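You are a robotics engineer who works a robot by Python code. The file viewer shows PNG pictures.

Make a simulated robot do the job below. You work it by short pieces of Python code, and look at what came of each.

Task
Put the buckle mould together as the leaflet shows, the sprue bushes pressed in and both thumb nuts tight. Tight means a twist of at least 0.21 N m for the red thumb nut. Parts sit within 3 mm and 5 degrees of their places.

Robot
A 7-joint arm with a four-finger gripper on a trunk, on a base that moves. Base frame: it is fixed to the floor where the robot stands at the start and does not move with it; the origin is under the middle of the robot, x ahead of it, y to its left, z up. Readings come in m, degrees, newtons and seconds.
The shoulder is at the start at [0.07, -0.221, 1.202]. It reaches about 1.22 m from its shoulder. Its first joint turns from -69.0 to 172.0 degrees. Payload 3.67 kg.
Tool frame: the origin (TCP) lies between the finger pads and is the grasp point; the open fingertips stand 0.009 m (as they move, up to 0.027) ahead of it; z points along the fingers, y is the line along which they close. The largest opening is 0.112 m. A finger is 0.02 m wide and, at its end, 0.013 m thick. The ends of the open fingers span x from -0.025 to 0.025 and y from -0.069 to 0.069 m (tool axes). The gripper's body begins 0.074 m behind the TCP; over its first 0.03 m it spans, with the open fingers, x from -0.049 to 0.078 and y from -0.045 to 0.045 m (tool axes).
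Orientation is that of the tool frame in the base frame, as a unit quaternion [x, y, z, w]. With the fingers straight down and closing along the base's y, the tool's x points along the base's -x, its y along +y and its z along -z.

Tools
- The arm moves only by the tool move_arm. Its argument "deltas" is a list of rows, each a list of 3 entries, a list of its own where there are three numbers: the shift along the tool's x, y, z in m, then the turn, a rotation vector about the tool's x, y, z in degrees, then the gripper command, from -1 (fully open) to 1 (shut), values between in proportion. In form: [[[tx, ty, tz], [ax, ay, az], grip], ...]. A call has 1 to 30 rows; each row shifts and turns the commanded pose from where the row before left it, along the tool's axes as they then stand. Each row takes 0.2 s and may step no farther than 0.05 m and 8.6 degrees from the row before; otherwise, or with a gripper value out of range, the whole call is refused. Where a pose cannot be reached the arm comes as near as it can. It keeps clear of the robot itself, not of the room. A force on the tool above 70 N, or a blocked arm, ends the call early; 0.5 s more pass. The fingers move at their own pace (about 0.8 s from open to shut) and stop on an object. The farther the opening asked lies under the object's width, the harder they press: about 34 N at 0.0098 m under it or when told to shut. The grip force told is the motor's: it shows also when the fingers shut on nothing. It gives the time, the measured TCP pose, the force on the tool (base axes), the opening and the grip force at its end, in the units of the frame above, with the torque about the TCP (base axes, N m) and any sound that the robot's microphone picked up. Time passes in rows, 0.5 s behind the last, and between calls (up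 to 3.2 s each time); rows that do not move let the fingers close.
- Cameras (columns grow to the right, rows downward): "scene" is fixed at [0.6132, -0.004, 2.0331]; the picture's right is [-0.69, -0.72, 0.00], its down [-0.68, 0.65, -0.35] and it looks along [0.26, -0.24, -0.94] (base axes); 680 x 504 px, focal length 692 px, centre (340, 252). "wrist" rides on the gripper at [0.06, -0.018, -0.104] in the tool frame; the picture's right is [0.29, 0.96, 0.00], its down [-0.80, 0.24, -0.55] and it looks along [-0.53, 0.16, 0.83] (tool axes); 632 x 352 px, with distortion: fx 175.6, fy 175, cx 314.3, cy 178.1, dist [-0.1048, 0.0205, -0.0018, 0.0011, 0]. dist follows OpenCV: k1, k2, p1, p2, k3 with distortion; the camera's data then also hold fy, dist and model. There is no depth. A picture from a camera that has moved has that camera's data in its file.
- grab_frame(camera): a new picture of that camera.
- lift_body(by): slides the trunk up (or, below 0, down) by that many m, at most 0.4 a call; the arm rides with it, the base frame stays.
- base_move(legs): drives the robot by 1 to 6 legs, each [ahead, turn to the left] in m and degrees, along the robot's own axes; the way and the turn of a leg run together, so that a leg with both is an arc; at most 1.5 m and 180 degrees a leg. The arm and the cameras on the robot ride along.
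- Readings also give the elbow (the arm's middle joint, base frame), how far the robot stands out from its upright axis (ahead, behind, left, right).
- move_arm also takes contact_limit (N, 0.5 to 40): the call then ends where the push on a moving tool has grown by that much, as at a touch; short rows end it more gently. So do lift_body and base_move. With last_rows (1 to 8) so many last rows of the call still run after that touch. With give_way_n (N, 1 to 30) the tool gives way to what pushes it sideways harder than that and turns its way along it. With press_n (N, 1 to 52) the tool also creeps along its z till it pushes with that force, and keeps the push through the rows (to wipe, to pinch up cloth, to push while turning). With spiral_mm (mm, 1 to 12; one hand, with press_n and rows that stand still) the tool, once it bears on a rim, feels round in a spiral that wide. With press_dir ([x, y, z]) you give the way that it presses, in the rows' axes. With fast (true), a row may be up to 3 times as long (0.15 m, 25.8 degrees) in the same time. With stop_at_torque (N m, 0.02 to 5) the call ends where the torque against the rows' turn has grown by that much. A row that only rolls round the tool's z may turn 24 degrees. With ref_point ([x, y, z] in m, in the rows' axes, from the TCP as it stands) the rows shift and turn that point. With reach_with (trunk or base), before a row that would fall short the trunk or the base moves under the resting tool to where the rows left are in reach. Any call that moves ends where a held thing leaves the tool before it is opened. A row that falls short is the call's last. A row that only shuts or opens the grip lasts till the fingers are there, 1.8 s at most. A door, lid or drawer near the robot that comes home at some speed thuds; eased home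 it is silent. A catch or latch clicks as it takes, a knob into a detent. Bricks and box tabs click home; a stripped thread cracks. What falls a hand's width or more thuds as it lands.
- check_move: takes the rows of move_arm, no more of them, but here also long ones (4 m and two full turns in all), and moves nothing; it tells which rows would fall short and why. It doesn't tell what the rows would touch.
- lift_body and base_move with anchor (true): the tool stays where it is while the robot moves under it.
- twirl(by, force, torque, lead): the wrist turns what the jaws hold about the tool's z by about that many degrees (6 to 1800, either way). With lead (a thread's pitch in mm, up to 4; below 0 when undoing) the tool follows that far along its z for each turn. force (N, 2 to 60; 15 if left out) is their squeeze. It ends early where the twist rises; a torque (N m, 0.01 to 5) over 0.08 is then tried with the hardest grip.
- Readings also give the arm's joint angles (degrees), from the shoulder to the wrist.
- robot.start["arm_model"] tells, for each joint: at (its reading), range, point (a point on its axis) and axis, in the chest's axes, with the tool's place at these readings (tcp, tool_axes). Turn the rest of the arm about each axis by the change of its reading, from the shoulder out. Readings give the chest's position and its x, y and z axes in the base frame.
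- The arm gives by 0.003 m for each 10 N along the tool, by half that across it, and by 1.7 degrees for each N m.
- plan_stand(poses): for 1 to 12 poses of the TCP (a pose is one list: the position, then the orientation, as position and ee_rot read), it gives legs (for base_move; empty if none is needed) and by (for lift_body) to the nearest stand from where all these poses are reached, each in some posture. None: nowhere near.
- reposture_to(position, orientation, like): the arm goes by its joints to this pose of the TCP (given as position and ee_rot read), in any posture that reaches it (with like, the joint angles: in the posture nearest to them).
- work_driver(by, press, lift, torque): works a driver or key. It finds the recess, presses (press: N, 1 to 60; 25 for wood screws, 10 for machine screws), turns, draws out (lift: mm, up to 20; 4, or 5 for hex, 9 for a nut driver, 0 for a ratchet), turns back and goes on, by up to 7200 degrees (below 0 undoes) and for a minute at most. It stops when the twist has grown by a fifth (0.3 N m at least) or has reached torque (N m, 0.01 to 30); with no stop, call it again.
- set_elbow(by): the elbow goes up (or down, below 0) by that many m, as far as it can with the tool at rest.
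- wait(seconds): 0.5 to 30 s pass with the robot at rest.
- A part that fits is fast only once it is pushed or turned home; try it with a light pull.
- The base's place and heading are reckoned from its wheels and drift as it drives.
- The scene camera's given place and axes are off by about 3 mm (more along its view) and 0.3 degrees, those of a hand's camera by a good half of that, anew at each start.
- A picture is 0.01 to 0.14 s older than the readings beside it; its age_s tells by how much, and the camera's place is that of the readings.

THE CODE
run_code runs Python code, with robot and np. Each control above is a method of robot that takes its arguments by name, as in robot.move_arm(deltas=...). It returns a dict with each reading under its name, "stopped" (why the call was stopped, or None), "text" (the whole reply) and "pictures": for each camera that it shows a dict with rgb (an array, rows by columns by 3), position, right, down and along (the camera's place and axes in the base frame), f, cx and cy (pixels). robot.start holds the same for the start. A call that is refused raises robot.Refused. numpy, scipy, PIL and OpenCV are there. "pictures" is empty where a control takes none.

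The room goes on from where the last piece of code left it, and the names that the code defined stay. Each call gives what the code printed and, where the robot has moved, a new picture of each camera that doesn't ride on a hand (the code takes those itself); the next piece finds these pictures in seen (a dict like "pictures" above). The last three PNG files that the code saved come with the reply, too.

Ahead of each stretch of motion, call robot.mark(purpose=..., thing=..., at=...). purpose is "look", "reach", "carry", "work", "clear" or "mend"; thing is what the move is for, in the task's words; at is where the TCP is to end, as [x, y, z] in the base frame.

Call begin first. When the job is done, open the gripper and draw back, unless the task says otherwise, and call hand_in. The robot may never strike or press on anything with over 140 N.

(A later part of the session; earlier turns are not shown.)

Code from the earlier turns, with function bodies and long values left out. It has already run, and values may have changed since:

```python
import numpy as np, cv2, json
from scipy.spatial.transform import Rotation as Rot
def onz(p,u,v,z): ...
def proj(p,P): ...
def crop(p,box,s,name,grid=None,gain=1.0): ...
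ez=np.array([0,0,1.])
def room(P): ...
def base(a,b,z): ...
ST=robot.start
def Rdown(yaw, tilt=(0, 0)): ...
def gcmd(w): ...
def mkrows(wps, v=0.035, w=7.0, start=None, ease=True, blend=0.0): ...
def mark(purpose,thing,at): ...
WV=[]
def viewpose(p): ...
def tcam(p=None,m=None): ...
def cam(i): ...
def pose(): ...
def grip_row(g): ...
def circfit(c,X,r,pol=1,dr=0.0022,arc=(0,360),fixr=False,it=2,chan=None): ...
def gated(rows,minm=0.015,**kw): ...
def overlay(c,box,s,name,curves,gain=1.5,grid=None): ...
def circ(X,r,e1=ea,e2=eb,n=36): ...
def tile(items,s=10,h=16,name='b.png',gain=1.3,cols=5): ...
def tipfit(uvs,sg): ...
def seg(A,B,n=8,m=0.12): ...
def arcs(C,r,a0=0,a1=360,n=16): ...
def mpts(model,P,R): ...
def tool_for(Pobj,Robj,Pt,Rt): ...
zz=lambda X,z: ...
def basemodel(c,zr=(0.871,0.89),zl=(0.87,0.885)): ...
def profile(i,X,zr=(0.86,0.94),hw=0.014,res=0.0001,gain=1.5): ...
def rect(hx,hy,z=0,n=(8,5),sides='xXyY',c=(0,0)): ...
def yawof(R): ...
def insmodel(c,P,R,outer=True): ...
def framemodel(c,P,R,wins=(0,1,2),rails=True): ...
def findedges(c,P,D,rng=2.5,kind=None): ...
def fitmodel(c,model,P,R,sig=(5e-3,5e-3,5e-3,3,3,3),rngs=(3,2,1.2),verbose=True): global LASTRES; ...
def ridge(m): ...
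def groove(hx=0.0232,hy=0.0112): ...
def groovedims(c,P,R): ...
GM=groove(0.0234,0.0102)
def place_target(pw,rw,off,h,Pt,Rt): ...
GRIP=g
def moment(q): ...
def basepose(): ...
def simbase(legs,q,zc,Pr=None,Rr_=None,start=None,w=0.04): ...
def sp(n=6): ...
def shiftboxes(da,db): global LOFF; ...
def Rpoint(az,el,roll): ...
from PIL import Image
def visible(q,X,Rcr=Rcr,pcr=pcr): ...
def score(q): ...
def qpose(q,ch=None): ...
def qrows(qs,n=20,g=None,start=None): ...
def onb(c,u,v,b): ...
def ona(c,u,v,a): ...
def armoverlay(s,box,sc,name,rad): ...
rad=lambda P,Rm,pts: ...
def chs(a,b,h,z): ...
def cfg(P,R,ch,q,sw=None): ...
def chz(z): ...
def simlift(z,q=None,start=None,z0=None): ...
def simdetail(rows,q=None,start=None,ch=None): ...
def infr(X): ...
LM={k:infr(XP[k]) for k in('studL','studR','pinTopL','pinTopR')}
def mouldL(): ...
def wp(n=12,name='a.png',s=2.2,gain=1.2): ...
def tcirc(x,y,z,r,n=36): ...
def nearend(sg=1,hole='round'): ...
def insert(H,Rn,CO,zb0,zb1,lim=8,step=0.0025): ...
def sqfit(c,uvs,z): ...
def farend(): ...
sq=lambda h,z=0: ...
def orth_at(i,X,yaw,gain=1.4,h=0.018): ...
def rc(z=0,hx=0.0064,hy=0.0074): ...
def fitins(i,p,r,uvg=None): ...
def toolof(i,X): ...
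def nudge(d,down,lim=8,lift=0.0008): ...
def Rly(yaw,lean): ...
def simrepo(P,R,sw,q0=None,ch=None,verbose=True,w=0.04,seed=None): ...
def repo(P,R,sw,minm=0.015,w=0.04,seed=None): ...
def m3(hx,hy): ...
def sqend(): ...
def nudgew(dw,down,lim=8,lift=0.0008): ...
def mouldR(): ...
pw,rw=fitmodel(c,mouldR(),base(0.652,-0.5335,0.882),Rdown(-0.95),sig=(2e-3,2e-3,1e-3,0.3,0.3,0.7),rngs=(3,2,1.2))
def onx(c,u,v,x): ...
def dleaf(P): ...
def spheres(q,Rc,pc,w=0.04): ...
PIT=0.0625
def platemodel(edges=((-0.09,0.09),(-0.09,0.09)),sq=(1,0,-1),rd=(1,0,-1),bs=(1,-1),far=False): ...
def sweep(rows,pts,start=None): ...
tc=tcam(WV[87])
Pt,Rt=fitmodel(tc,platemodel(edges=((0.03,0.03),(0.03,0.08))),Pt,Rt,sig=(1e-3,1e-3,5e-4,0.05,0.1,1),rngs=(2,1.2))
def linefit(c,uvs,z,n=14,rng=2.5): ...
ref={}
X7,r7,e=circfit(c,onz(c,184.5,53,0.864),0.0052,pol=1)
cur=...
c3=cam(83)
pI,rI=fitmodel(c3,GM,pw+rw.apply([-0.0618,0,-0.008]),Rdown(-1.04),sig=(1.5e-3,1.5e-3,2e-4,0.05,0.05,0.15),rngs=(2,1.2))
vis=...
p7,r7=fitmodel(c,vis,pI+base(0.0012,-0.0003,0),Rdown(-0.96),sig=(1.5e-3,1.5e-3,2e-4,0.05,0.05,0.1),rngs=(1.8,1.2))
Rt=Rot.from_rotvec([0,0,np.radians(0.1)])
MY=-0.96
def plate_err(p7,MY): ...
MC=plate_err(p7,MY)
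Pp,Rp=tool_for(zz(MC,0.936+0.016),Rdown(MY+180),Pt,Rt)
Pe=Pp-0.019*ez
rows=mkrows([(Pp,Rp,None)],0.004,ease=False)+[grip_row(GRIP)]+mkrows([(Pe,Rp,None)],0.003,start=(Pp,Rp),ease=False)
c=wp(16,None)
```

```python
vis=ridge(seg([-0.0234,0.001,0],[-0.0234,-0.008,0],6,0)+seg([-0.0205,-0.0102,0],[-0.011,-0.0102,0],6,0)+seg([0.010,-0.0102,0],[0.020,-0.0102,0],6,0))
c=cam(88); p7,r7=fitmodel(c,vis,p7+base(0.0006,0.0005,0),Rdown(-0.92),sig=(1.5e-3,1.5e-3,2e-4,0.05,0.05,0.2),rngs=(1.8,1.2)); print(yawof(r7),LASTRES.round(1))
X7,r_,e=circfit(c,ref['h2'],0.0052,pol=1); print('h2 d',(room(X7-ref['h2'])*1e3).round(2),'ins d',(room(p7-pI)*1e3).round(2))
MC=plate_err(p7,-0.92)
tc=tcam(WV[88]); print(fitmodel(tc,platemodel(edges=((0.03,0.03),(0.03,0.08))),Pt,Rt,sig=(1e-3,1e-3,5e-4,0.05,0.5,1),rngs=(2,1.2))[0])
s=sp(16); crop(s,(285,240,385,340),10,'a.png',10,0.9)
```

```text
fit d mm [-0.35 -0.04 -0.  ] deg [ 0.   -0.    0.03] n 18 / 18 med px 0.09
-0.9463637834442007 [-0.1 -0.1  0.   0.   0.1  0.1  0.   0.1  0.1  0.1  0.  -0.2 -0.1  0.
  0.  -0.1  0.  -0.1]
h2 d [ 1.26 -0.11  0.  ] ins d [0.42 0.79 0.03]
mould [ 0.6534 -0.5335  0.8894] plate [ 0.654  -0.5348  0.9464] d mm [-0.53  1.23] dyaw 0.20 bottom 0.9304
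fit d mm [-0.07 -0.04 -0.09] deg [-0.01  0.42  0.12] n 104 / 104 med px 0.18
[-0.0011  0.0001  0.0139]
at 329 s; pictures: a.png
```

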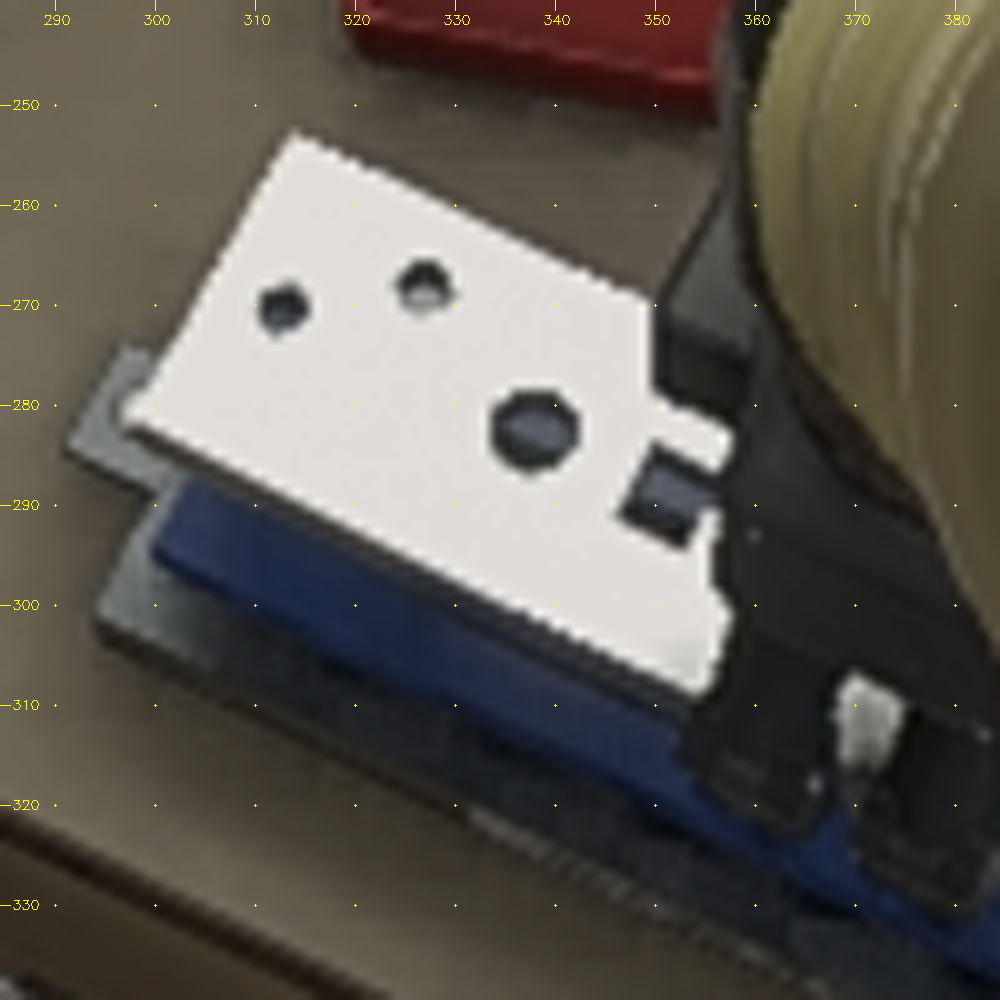

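```python
def nudgep(dw,dyaw,down,lim=8,lift=0.0006,step=0.002):
    P,R=pose(); dz=R.inv().apply(-ez); d=R.inv().apply(dw)
    rows=[[[float(x) for x in d-lift*dz],[0,0,float(-dyaw)],GRIP],grip_row(GRIP)]+[[[float(x) for x in dz*0.001],[0,0,0],GRIP]]*3
    n=int(np.ceil((down-0.003+lift)/step)); rows+=[[[float(x) for x in dz*(down-0.003+lift)/n],[0,0,0],GRIP]]*n
    return gated(rows,minm=0.004,contact_limit=lim)
r=nudgep(base(-0.0003,0.0012,0),0.15,0.0415)
c=wp(16,None); P,R=pose(); print('bottom %.4f'%((P+R.apply(Pt))[2]-0.016))
overlay(c,(280,5,390,135),8,'a.png',[(c,mpts(GM,p7,r7),(255,0,0))],gain=1.5)
```

```text
sim 25 rows q [153.  -3.   5. 134.   0. -19. -58.] sw -0 err 0.000 dq 0 |  | elbow [ 0.55 -0.37  1.58]
t 332.4 stop: stopped in row 15: the force on the tool changed by as much as was asked; the commanded pose now lies on the row's line, as far along as the tool got | room [ 0.6502 -0.5337  0.9441] yaw 178.9 z [-0.    -0.002 -1.   ] F [-0.1 -0.2 -2.6] T [ 0.    0.34 -0.08] w 0.0561 ff 25.2
   q [155.9, -2.5, 5.2, 134.0, 0.1, -21.7, -57.4] elbow [ 0.54  -0.357  1.599] chest z 1.1391
   > joints allow a turn about the tool's z of: [70.0, -180.0]
   > stops so far: 6, the hardest at 111 N
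   > stopped in row 15: the force on the tool changed by as much as was asked; the commanded pose now lies on the row's line, as far along as the tool got
view 89
bottom 0.9145
at 332 s; pictures: scene, a.png
```

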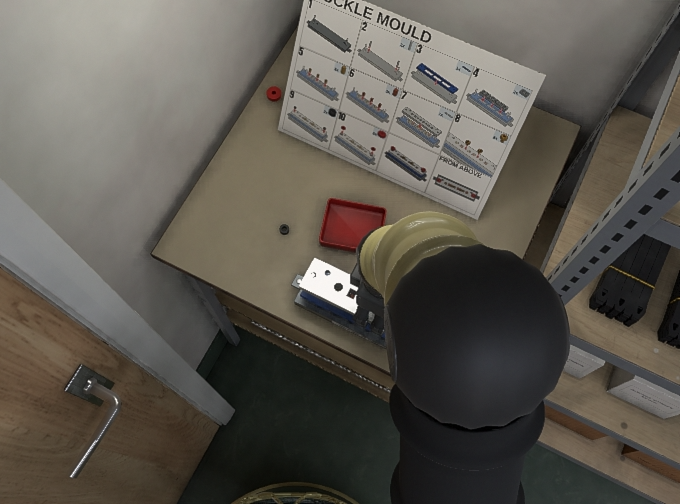

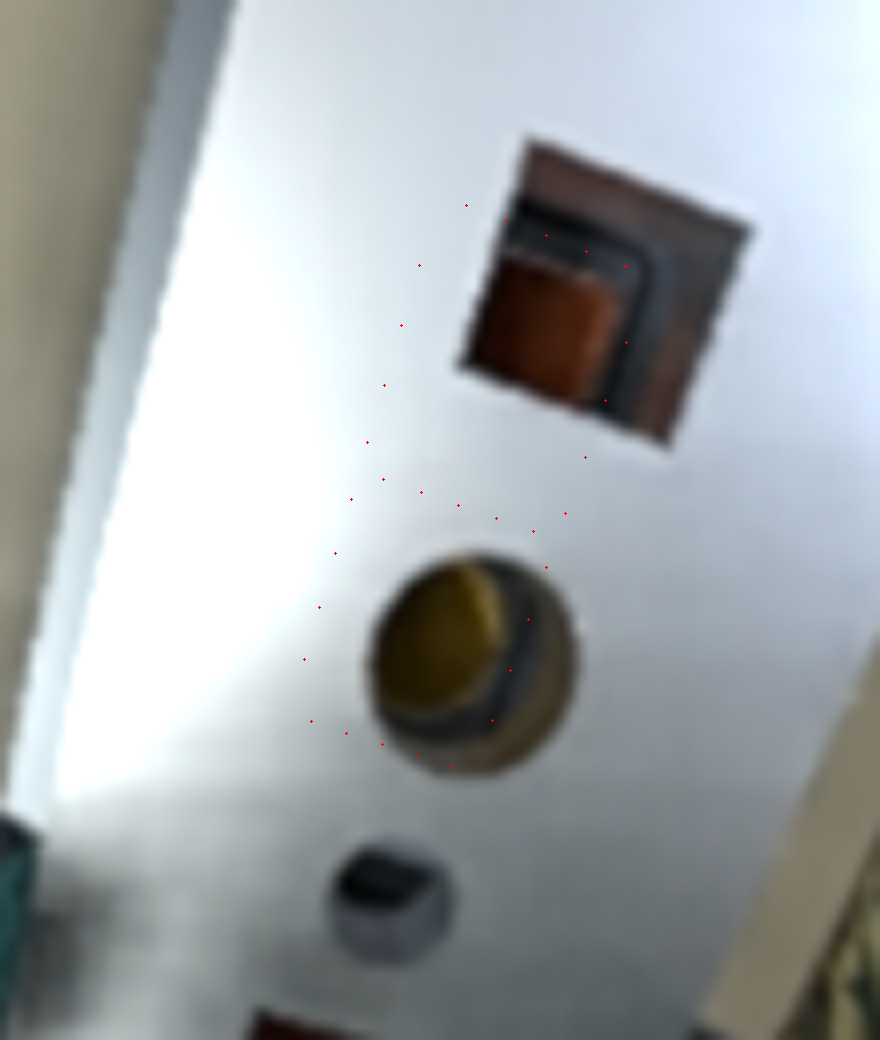

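```python
c=cam(89); p7,r7=fitmodel(c,vis,p7+base(-0.0016,0,0),Rdown(-0.95),sig=(1.5e-3,1.5e-3,2e-4,0.05,0.05,0.3),rngs=(1.8,1.2)); print(yawof(r7),LASTRES.round(1))
l7=linefit(c,[tuple(proj(c,base(0.66,-0.7919,0.85))[0]),tuple(proj(c,base(0.88,-0.796,0.85))[0])],0.85)
b7=linefit(c,[tuple(proj(c,base(0.572,-0.5722,0.868))[0]),tuple(proj(c,base(0.64,-0.5733,0.868))[0])],0.868,rng=2)
X7,r_,e=circfit(c,ref['h2'],0.0052,pol=1); print('h2 d',(room(X7-ref['h2'])*1e3).round(2),'ins d',(room(p7-pI)*1e3).round(2))
MC=plate_err(p7,-0.95)
overlay(c,(320,15,380,110),10,'a.png',[(c,mpts(vis,p7,r7),(255,0,0))],gain=2.2)
s=sp(16); crop(s,(285,245,365,325),12,'b.png',10,0.9)
```

```text
fit d mm [0.13 0.04 0.  ] deg [-0.    0.   -0.04] n 18 / 18 med px 0.05
-0.9078310720328409 [-0.  -0.   0.1  0.1 -0.  -0.1  0.   0.  -0.1 -0.2  0.   0.1  0.   0.
  0.1 -0.1  0.1  0. ]
line [ 0.6656 -0.794   0.85  ] [ 0.8765 -0.7972  0.85  ] ang -0.85 rms 0.32 14
line [ 0.5733 -0.5717  0.868 ] [ 0.6336 -0.573   0.868 ] ang -1.18 rms 0.09 13
h2 d [-0.04 -0.46  0.  ] ins d [-1.05  0.75  0.03]
mould [ 0.652  -0.5336  0.8894] plate [ 0.6519 -0.5333  0.9305] d mm [ 0.03 -0.3 ] dyaw 0.16 bottom 0.9145
at 332 s; pictures: a.png, b.png
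```

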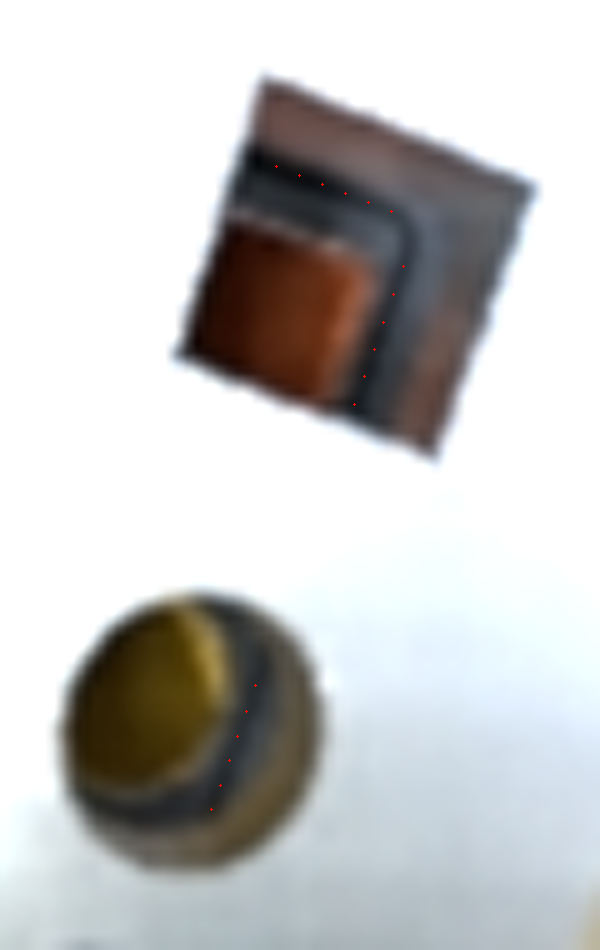

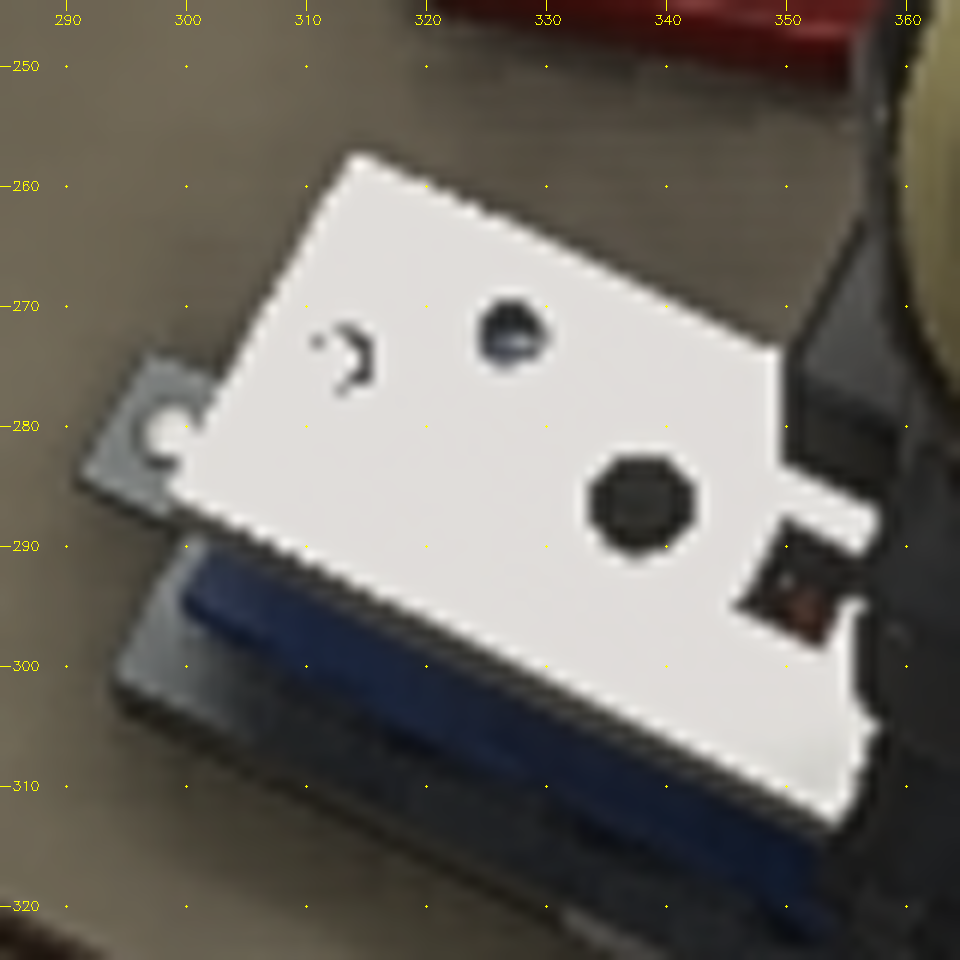

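```python
r=nudgep(base(0.0002,-0.00025,0),0.2,0.026)
c=wp(16,None); P,R=pose(); print('bottom %.4f'%((P+R.apply(Pt))[2]-0.016))
overlay(c,(280,5,390,135),8,'a.png',[(c,mpts(GM,p7,r7),(255,0,0))],gain=1.5)
```

```text
sim 17 rows q [153.  -3.   5. 134.   0. -18. -57.] sw -0 err 0.000 dq 0 |  | elbow [ 0.55 -0.37  1.58]
t 335.0 stop: stopped in row 11: the force on the tool changed by as much as was asked; the commanded pose now lies on the row's line, as far along as the tool got | room [ 0.6504 -0.5338  0.9345] yaw 179.3 z [-0.01 -0.   -1.  ] F [ 0.5  0.9 -5.7] T [ 0.04  0.34 -0.16] w 0.0561 ff 25.2
   q [154.6, -3.0, 5.3, 133.8, -0.2, -21.0, -57.2] elbow [ 0.55  -0.36   1.596] chest z 1.1391
   > joints allow a turn about the tool's z of: [70.0, -180.0]
   > stops so far: 6, the hardest at 111 N
   > stopped in row 11: the force on the tool changed by as much as was asked; the commanded pose now lies on the row's line, as far along as the tool got
view 90
bottom 0.9045
at 335 s; pictures: scene, a.png
```

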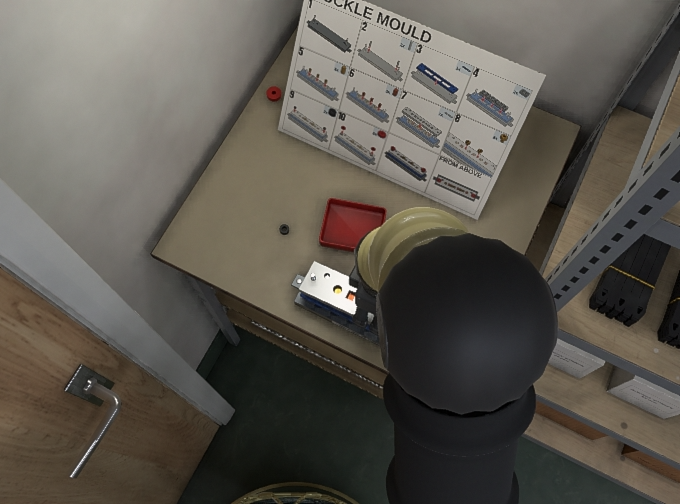

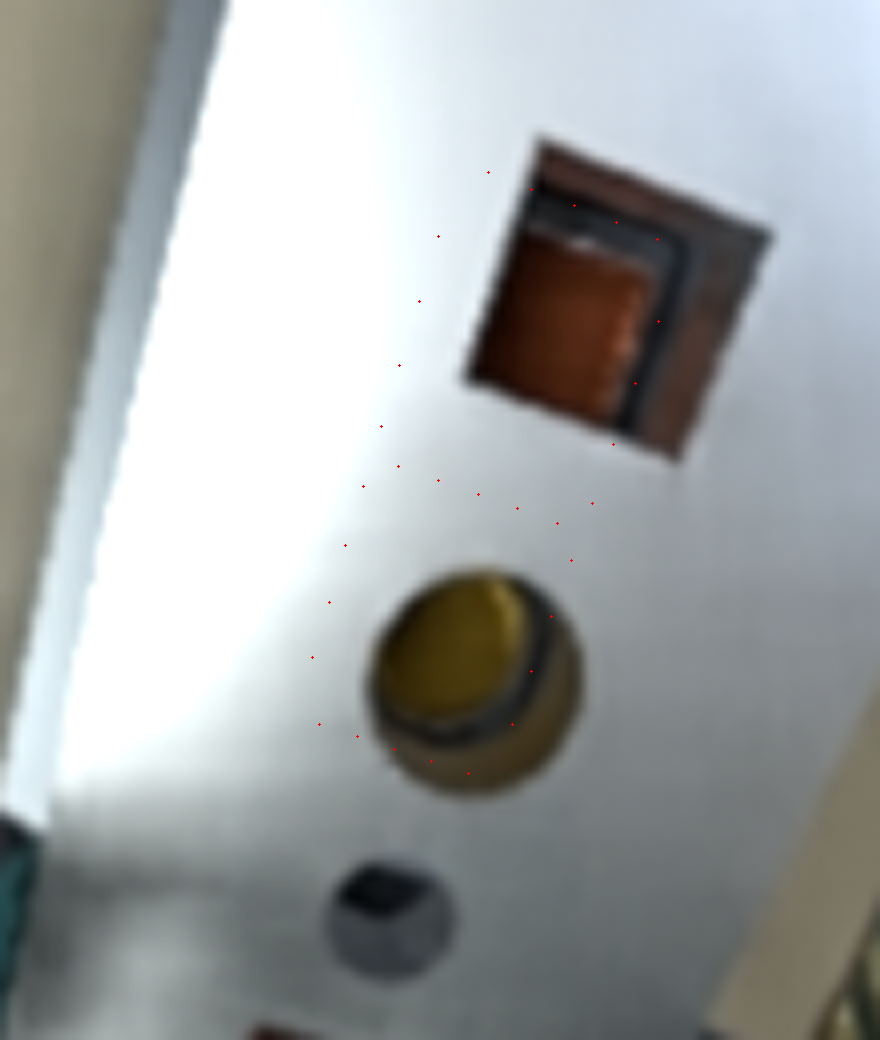

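```python
import inspect
c=wp(12,'a.png',2.4,1.2)
i=len(WV)-1
pm=platemodel(edges=((0.03,0.03),(0.03,0.08)))
for k in (87,88,89,90,i):
    print(k, room(viewpose(WV[k])[0]).round(4))
    pt,rt=fitmodel(tcam(WV[k]),pm,Pt,Rt,sig=(2e-3,2e-3,2e-3,2,4,2),rngs=(4,3,2,1.2))
M=np.array([m[0] for m in pm])
cc=tcam(WV[i])
overlay(cc,(100,0,532,352),3,'b.png',[(cc,pt+rt.apply(M),(255,0,0))],gain=1.2)
```

```text
view 91
87 [ 0.6517 -0.5319  0.9722]
fit d mm [-0.04 -0.07 -0.02] deg [-1.16  0.4   0.04] n 104 / 104 med px 0.20
88 [ 0.6529 -0.5349  0.9604]
fit d mm [-0.08 -0.07 -0.08] deg [-1.08  0.46  0.06] n 103 / 104 med px 0.20
89 [ 0.6509 -0.5334  0.9444]
fit d mm [-0.11 -0.07 -0.05] deg [-0.98  0.53  0.04] n 103 / 104 med px 0.15
90 [ 0.651  -0.5336  0.9344]
fit d mm [-0.88 -0.    0.06] deg [-0.19  4.34  0.12] n 104 / 104 med px 0.11
91 [ 0.651  -0.5336  0.9344]
fit d mm [-0.88  0.    0.07] deg [-0.3   4.33  0.12] n 104 / 104 med px 0.11
at 335 s; pictures: a.png, b.png
```

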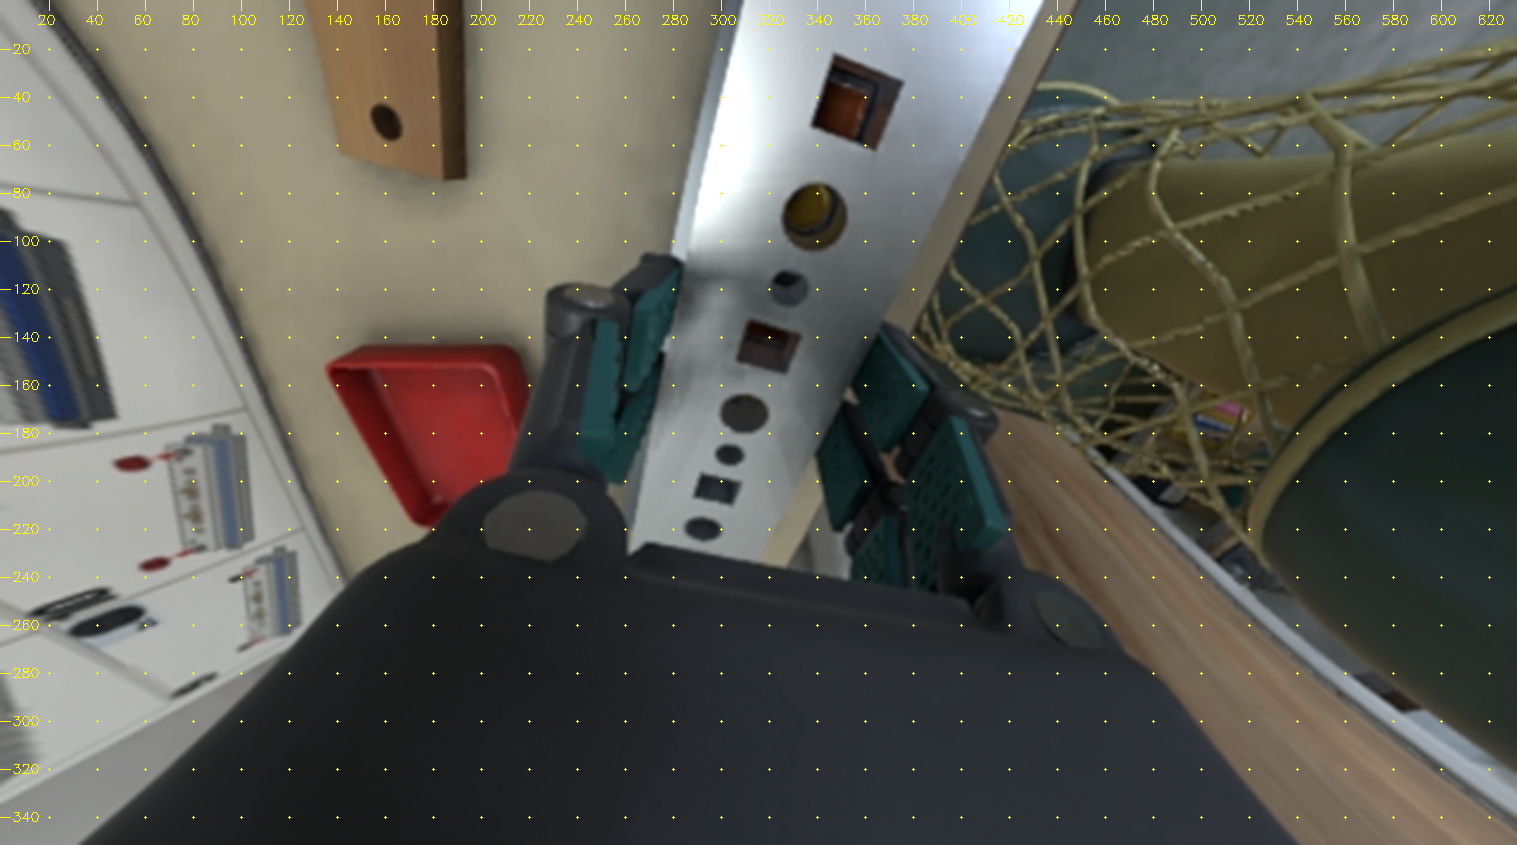

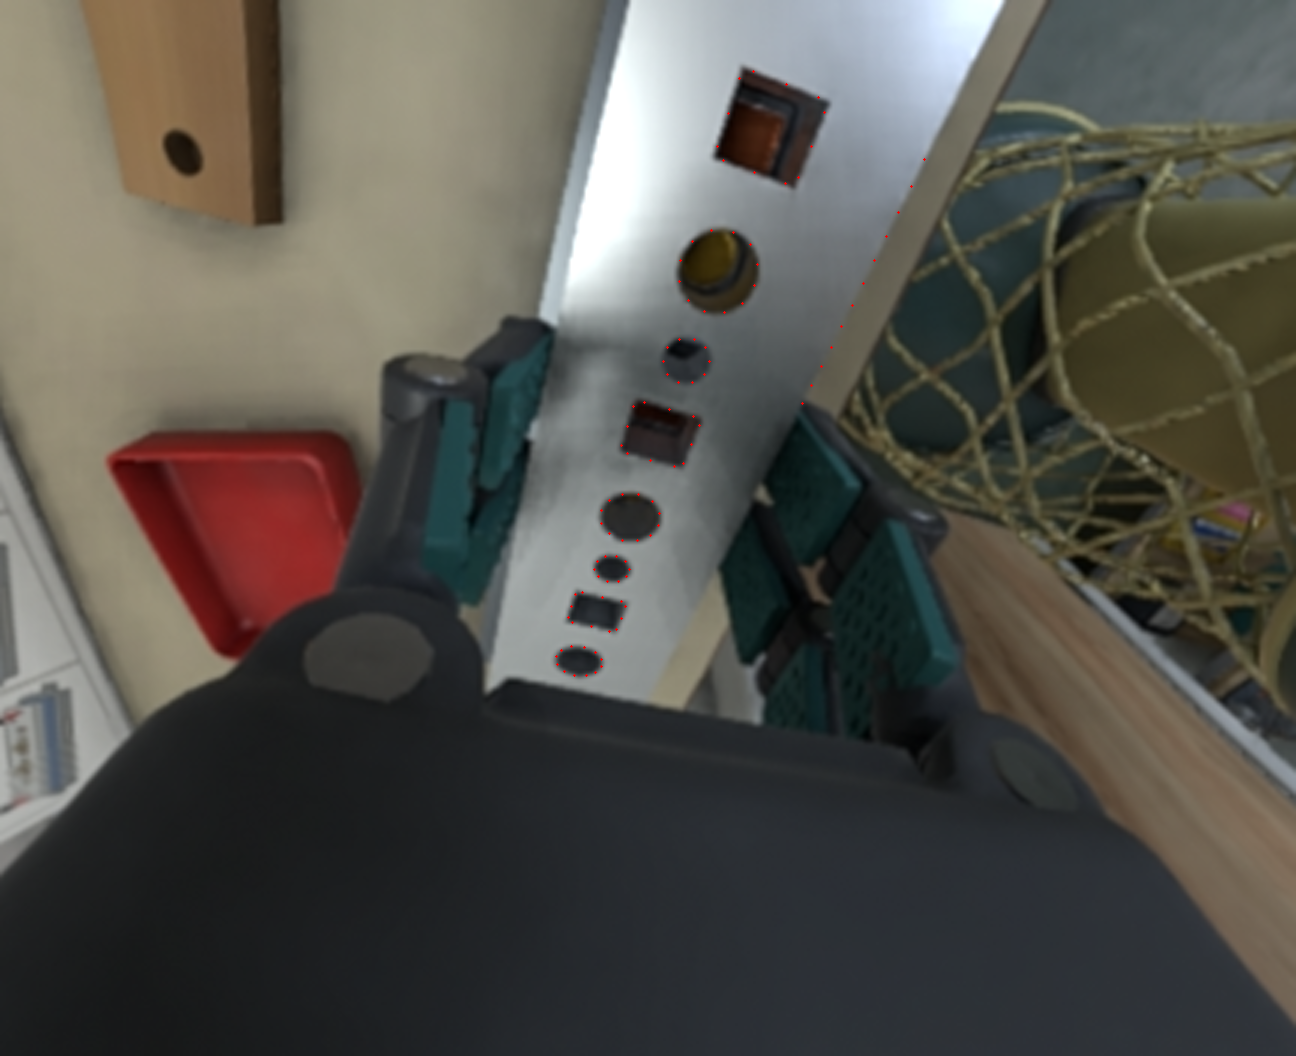

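```python
print(len(vis)); Mv=np.array([m[0] for m in vis]); print(Mv.round(4)[::3])
for k in (88,89,91):
    ck=cam(k)
    p_,r_=fitmodel(ck,vis,p7,r7,sig=(2e-3,2e-3,1e-5,0.01,0.01,0.01),rngs=(2,1.5,1.2))
    print(k,room(p_).round(4))
overlay(cam(91),(310,10,390,120),10,'a.png',[(cam(91),p_+r_.apply(Mv),(255,0,0))],gain=1.8)
overlay(cam(89),(310,10,390,120),10,'b.png',[(cam(89),p7+r7.apply(Mv),(255,0,0))],gain=1.8)
```

```text
18
[[-0.0234  0.001   0.    ]
 [-0.0234 -0.0044  0.    ]
 [-0.0205 -0.0102  0.    ]
 [-0.0148 -0.0102  0.    ]
 [ 0.01   -0.0102  0.    ]
 [ 0.016  -0.0102  0.    ]]
fit d mm [ 0.   -0.08 -0.  ] deg [ 0. -0.  0.] n 12 / 18 med px 0.10
88 [ 0.5896 -0.5325  0.8894]
fit d mm [-0.    0.01  0.  ] deg [-0.  0. -0.] n 18 / 18 med px 0.05
89 [ 0.5896 -0.5326  0.8894]
fit d mm [-0.53 -0.12 -0.  ] deg [ 0. -0. -0.] n 17 / 18 med px 0.10
91 [ 0.589  -0.5324  0.8894]
at 335 s; pictures: a.png, b.png
```

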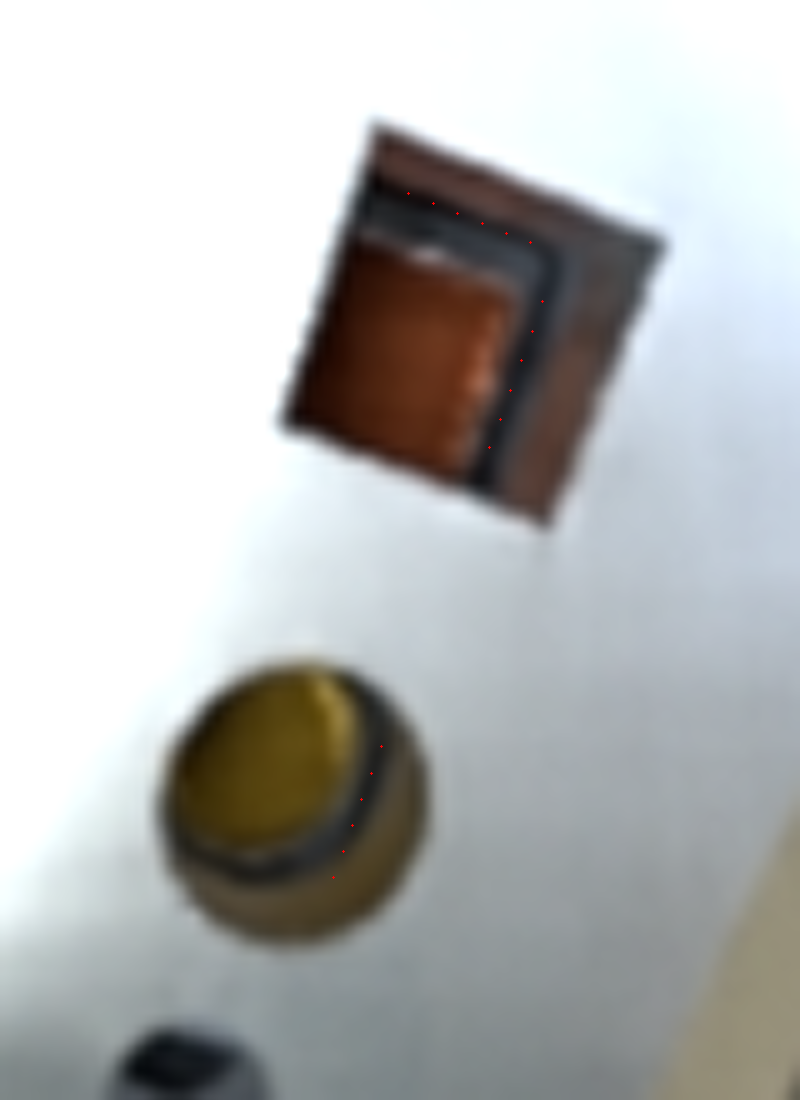

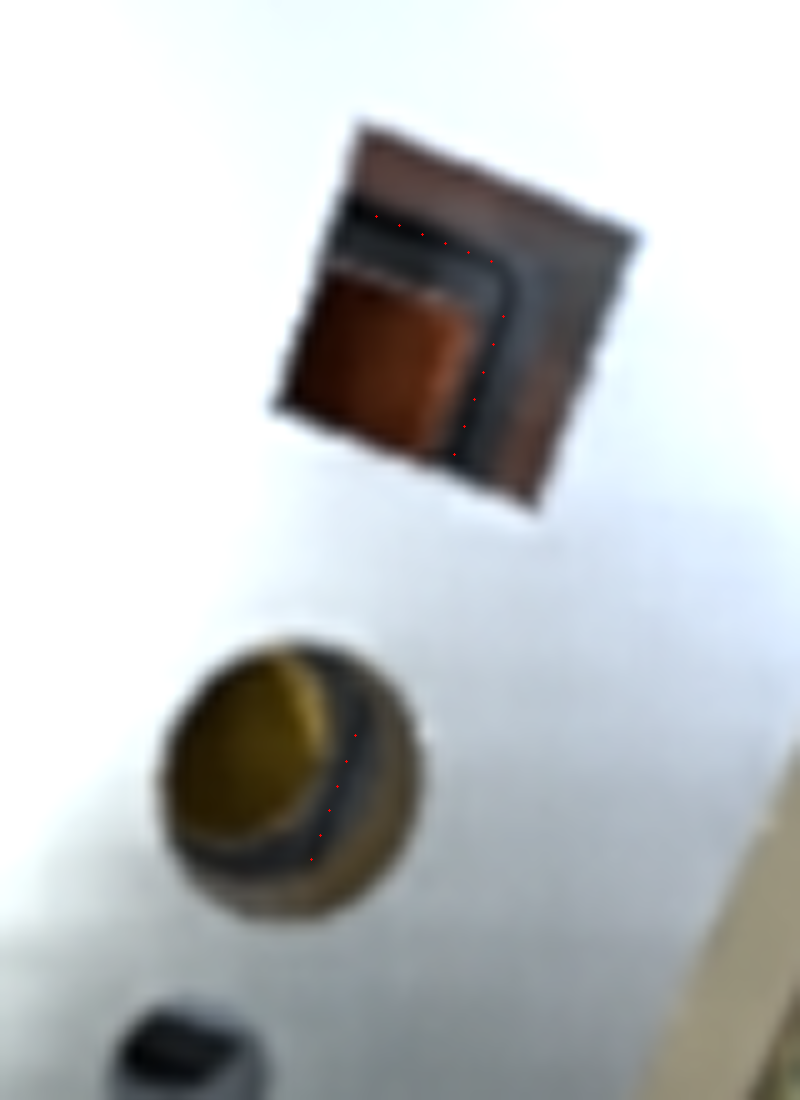

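```python
for k in (89,91):
    ck=cam(k); Pk,Rk=viewpose(WV[k])
    p_,r_=fitmodel(ck,vis,p7,r7,sig=(2e-3,2e-3,1e-5,0.01,0.01,0.01),rngs=(2,1.5,1.2),verbose=False)
    pt,rt=fitmodel(tcam(WV[k]),pm,Pt,Rt,sig=(2e-3,2e-3,2e-3,2,4,2),rngs=(4,3,2,1.2),verbose=False)
    MC=p_+Rdown(-0.95).apply([0.0624,0,0])
    print('view',k,'MC',room(MC).round(4),'yaw plate',yawof(Rk*rt),'tool z',room(Rk.apply([0,0,1])).round(4),'plate z',room((Rk*rt).apply([0,0,1])).round(4))
    for nm,x in (('R stud',0.1208),('R copper',0.0751),('R brass',0.05),('mid',0),('L stud',-0.1208)):
        S=MC+Rdown(-0.95).apply([-x,0,0])
        for zz_ in (0,0.016):
            H=Pk+Rk.apply(pt+rt.apply([x,0,zz_]))
            print('  ',nm,zz_,'hole-stud mm',(room(H-S)[:2]*1e3).round(2),'z %.4f'%H[2])
s=sp()
print(ST['text'][:600] if 'text' in ST else ST)
```

```text
view 89 MC [ 0.652  -0.5336  0.8894] yaw plate 178.85007495903625 tool z [-0.0009 -0.0021 -1.    ] plate z [-0.0098  0.0151 -0.9998]
   R stud 0 hole-stud mm [0.09 0.66] z 0.9317
   R stud 0.016 hole-stud mm [-0.06  0.9 ] z 0.9157
   R copper 0 hole-stud mm [0.09 0.5 ] z 0.9313
   R copper 0.016 hole-stud mm [-0.07  0.74] z 0.9153
   R brass 0 hole-stud mm [0.09 0.41] z 0.9310
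   R brass 0.016 hole-stud mm [-0.07  0.65] z 0.9150
   mid 0 hole-stud mm [0.08 0.24] z 0.9305
   mid 0.016 hole-stud mm [-0.08  0.48] z 0.9145
   L stud 0 hole-stud mm [ 0.07 -0.18] z 0.9293
   L stud 0.016 hole-stud mm [-0.09  0.06] z 0.9133
view 91 MC [ 0.6514 -0.5335  0.8894] yaw plate 179.06777144177894 tool z [-0.0103  0.0002 -0.9999] plate z [-0.0857  0.0066 -0.9963]
   R stud 0 hole-stud mm [ 1.82 -0.08] z 0.9307
   R stud 0.016 hole-stud mm [0.45 0.02] z 0.9148
   R copper 0 hole-stud mm [ 1.65 -0.07] z 0.9268
   R copper 0.016 hole-stud mm [0.28 0.04] z 0.9109
   R brass 0 hole-stud mm [ 1.56 -0.06] z 0.9247
   R brass 0.016 hole-stud mm [0.19 0.05] z 0.9087
   mid 0 hole-stud mm [ 1.38 -0.04] z 0.9204
   mid 0.016 hole-stud mm [0.   0.07] z 0.9044
   L stud 0 hole-stud mm [0.93 0.01] z 0.9100
   L stud 0.016 hole-stud mm [-0.44  0.11] z 0.8941
time_s: 335.0
position: [0.7923, -0.2833, 0.9345]
ee_rot: [-0.165, 0.986, -0.001, -0.005]
force: [0.2, 1.0, -5.7]
ft_torque: [-0.08, 0.33, -0.16]
gripper_width: 0.0561
finger_force: 25.2
joint angles: [154.6, -3.0, 5.3, 133.8, -0.2, -21.0, -57.2]
elbow: [0.6387, -0.1534, 1.5962]
joints allow a turn about the tool's z of: [70.0, -180.0]
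trunk travel left (down, up): [-0.587, 0.253]
robot x, y, heading: [0.5428, 0.2082, -44.2]
stands out: [0.586, 0.28, 0.3, 0.3]
chest position: [0.5388, 0.2101, 1.1391]
chest axes: [[0.7143, -0.6998, -0.0003], [0.6998, 0.7143, 0.0002], [0.0001, -0.0003, 1.0]]
sto
at 335 s; pictures: none, as the robot has not moved
```

```python
P,R=pose()
pt,rt=fitmodel(tcam(WV[91]),pm,Pt,Rt,sig=(2e-3,2e-3,2e-3,2,4,2),rngs=(4,3,2,1.2),verbose=False)
B=P+R.apply(pt+rt.apply([0,0,0.016]))   # bottom centre
ang=4.05
Rn=R*Rot.from_rotvec([0,-np.radians(ang),0])
print('plate z after',room((Rn*rt).apply([0,0,1])).round(4))
Bn=B+ez*(0.1208*np.sin(np.radians(ang)))
Pn=Bn-Rn.apply(pt+rt.apply([0,0,0.016]))
print(room(P).round(4),room(Pn).round(4))
robot.mark(purpose='mend',thing='top plate',at=[float(x) for x in Pn])
GRIP=gcmd(0.044)
rows=[grip_row(GRIP)]+mkrows([(Pn,Rn,GRIP)],v=0.0012,w=0.6)+[grip_row(GRIP)]*2
print(len(rows))
r=gated(rows,minm=0.004,contact_limit=14)
c=wp(12,'a.png',2.4,1.2)
def plate_state(k):
    ck=cam(k); Pk,Rk=viewpose(WV[k])
    p_,r_=fitmodel(ck,vis,p7,r7,sig=(2e-3,2e-3,1e-5,0.01,0.01,0.01),rngs=(2,1.5,1.2))
    a,b=fitmodel(tcam(WV[k]),pm,pt,rt,sig=(2e-3,2e-3,2e-3,2,4,2),rngs=(4,3,2,1.2))
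    MC=p_+Rdown(-0.95).apply([0.0624,0,0])
    print('view',k,'MC',room(MC).round(4),'yaw plate %.2f'%yawof(Rk*b),'plate z',room((Rk*b).apply([0,0,1])).round(4))
    for nm,x in (('R stud',0.1208),('R copper',0.0751),('mid',0),('L stud',-0.1208)):
        S=MC+Rdown(-0.95).apply([-x,0,0]); H=Pk+Rk.apply(a+b.apply([x,0,0.016]))
        print('  ',nm,'hole-stud mm',(room(H-S)[:2]*1e3).round(2),'z %.4f'%H[2])
    return a,b,MC
pt2,rt2,MC=plate_state(len(WV)-1)
```

```text
plate z after [-0.0151  0.0057 -0.9999]
[ 0.651  -0.5336  0.9344] [ 0.6489 -0.5336  0.9429]
12
sim 12 rows q [156.   1.   5. 135.  -0. -19. -59.] sw 3 err 0.000 dq 1 |  | elbow [ 0.51 -0.37  1.6 ]
t 337.6 stop: None | room [ 0.65   -0.5345  0.9434] yaw 179.3 z [ 0.068 -0.004 -0.998] F [ 4.3  3.8 -3.9] T [ 0.14  0.42 -0.27] w 0.0561 ff 33.4
   q [155.9, 1.4, 5.2, 135.2, -0.6, -18.7, -58.7] elbow [ 0.508 -0.369  1.599] chest z 1.1395
   > mean force: [1.98, 5.07, -4.33]
   > joints allow a turn about the tool's z of: [100.0, -180.0]
   > stops so far: 6, the hardest at 111 N
view 92
fit d mm [-0.99  0.63 -0.  ] deg [-0.  0. -0.] n 17 / 18 med px 0.08
fit d mm [-0.07  0.01  0.03] deg [0.04 0.34 0.01] n 104 / 104 med px 0.11
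view 92 MC [ 0.651  -0.5342  0.8894] yaw plate 179.05 plate z [-0.0134  0.0004 -0.9999]
   R stud hole-stud mm [ 1.31 -0.06] z 0.9150
   R copper hole-stud mm [ 1.31 -0.06] z 0.9143
   mid hole-stud mm [ 1.3  -0.06] z 0.9133
   L stud hole-stud mm [ 1.29 -0.06] z 0.9117
at 338 s; pictures: scene, a.png
```

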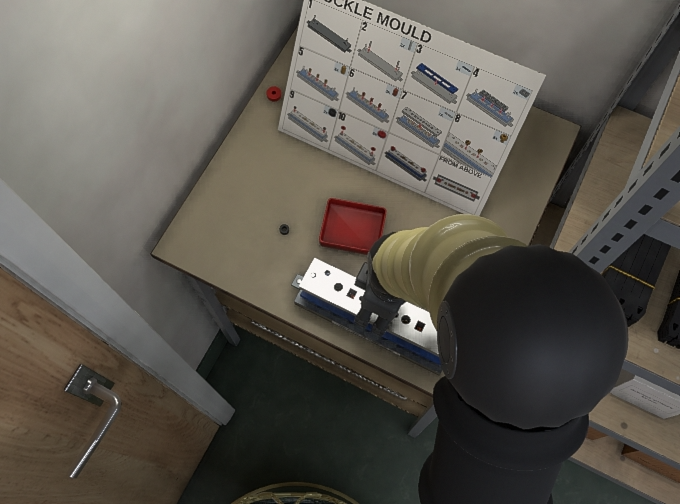

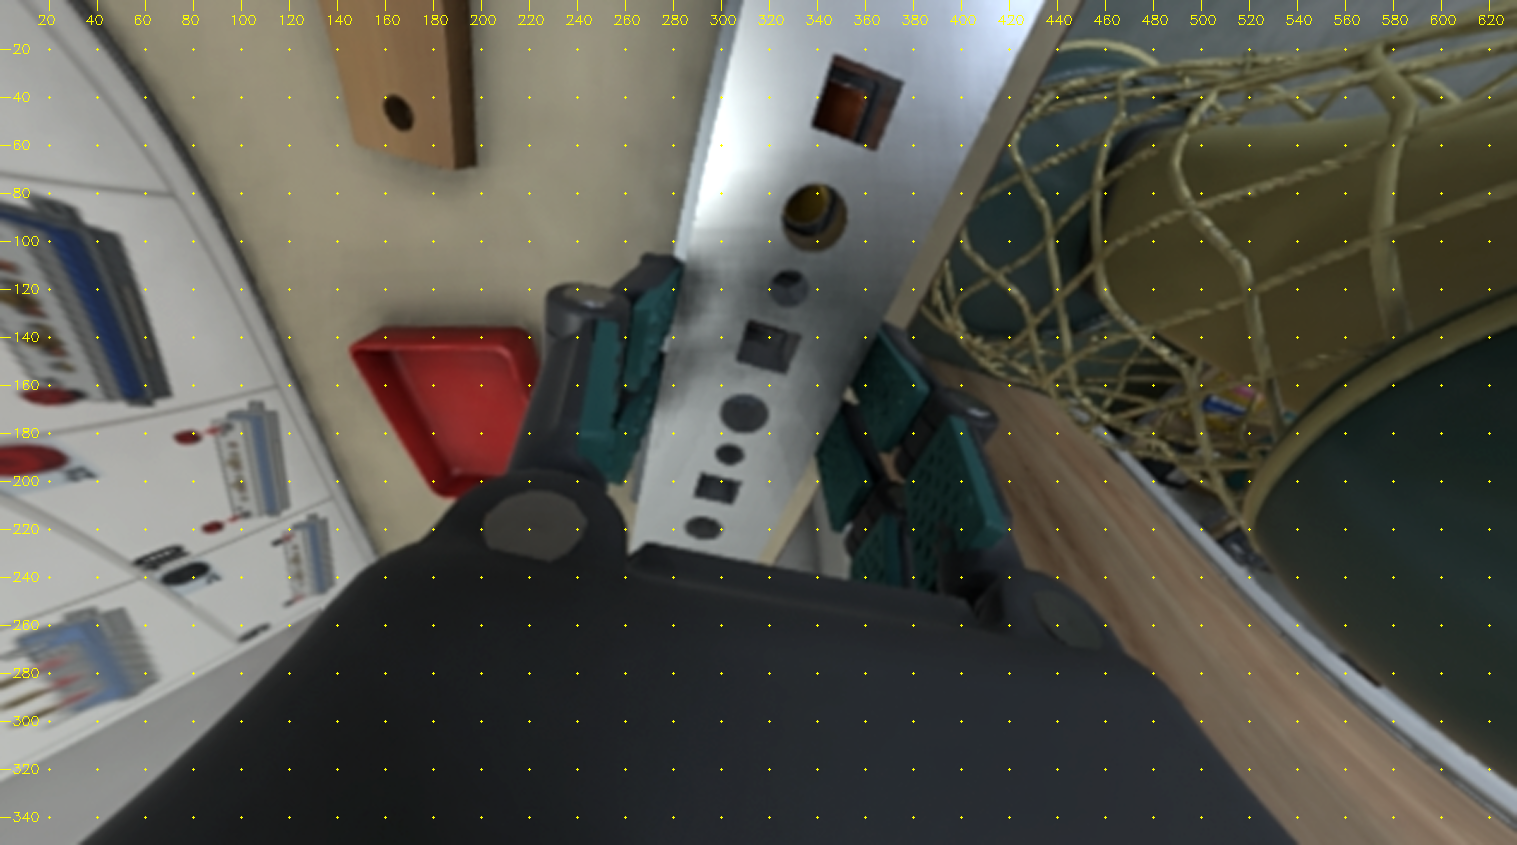

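```python
def holeview(k,a,b,name,gain=2.0):
    ck=cam(k); Pk,Rk=viewpose(WV[k]); W=lambda X:Pk+Rk.apply(a+b.apply(X))
    pts=lambda m:np.array([x[0] for x in m])
    sq=pts(rect(0.0069,0.0078,n=(8,8),c=(PIT+0.0126,0))); rd=pts(arcs([PIT-0.01255,0,0],0.00775,n=24)); bu=pts(arcs([PIT/2,0,0],0.00495,n=16))
    cs=pts(rect(0.0065,0.0075,n=(8,8),c=(PIT+0.0126,0))); cr=pts(arcs([PIT-0.01255,0,0],0.0074,n=24))
    top=np.r_[sq,rd,bu]; bot=W(top+[0,0,0.016]); core=W(np.r_[cs,cr]+[0,0,0.016]); core[:,2]=0.901
    overlay(ck,(315,15,385,135),10,name,[(ck,W(top),(255,0,0)),(ck,bot,(0,255,0)),(ck,core,(0,255,255))],gain=gain)
    return cv2.imread(name)
a89,b89=fitmodel(tcam(WV[89]),pm,Pt,Rt,sig=(2e-3,2e-3,2e-3,2,4,2),rngs=(4,3,2,1.2),verbose=False)
A=[holeview(89,a89,b89,'a.png'),holeview(91,pt,rt,'a.png'),holeview(92,pt2,rt2,'a.png')]
cv2.imwrite('a.png',np.hstack(A))
```

```text
at 338 s; pictures: none, as the robot has not moved
```

View a.png

```text
The path a.png is not an absolute path, it should start with `/`. Maybe you meant /a.png?
```

```python
Image.fromarray(np.hstack(A)[:,:,::-1]).save('c.png')
```

```text
at 338 s; pictures: none, as the robot has not moved
```

```python
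im=cv2.resize(np.hstack(A)[:,:,::-1],None,fx=0.75,fy=0.75,interpolation=cv2.INTER_AREA)
Image.fromarray(np.ascontiguousarray(im)).save('b.png'); print(im.shape)
Image.fromarray(np.ascontiguousarray(A[2][:,:,::-1])).save('a.png')
```

```text
(900, 1575, 3)
at 338 s; pictures: b.png, a.png
```

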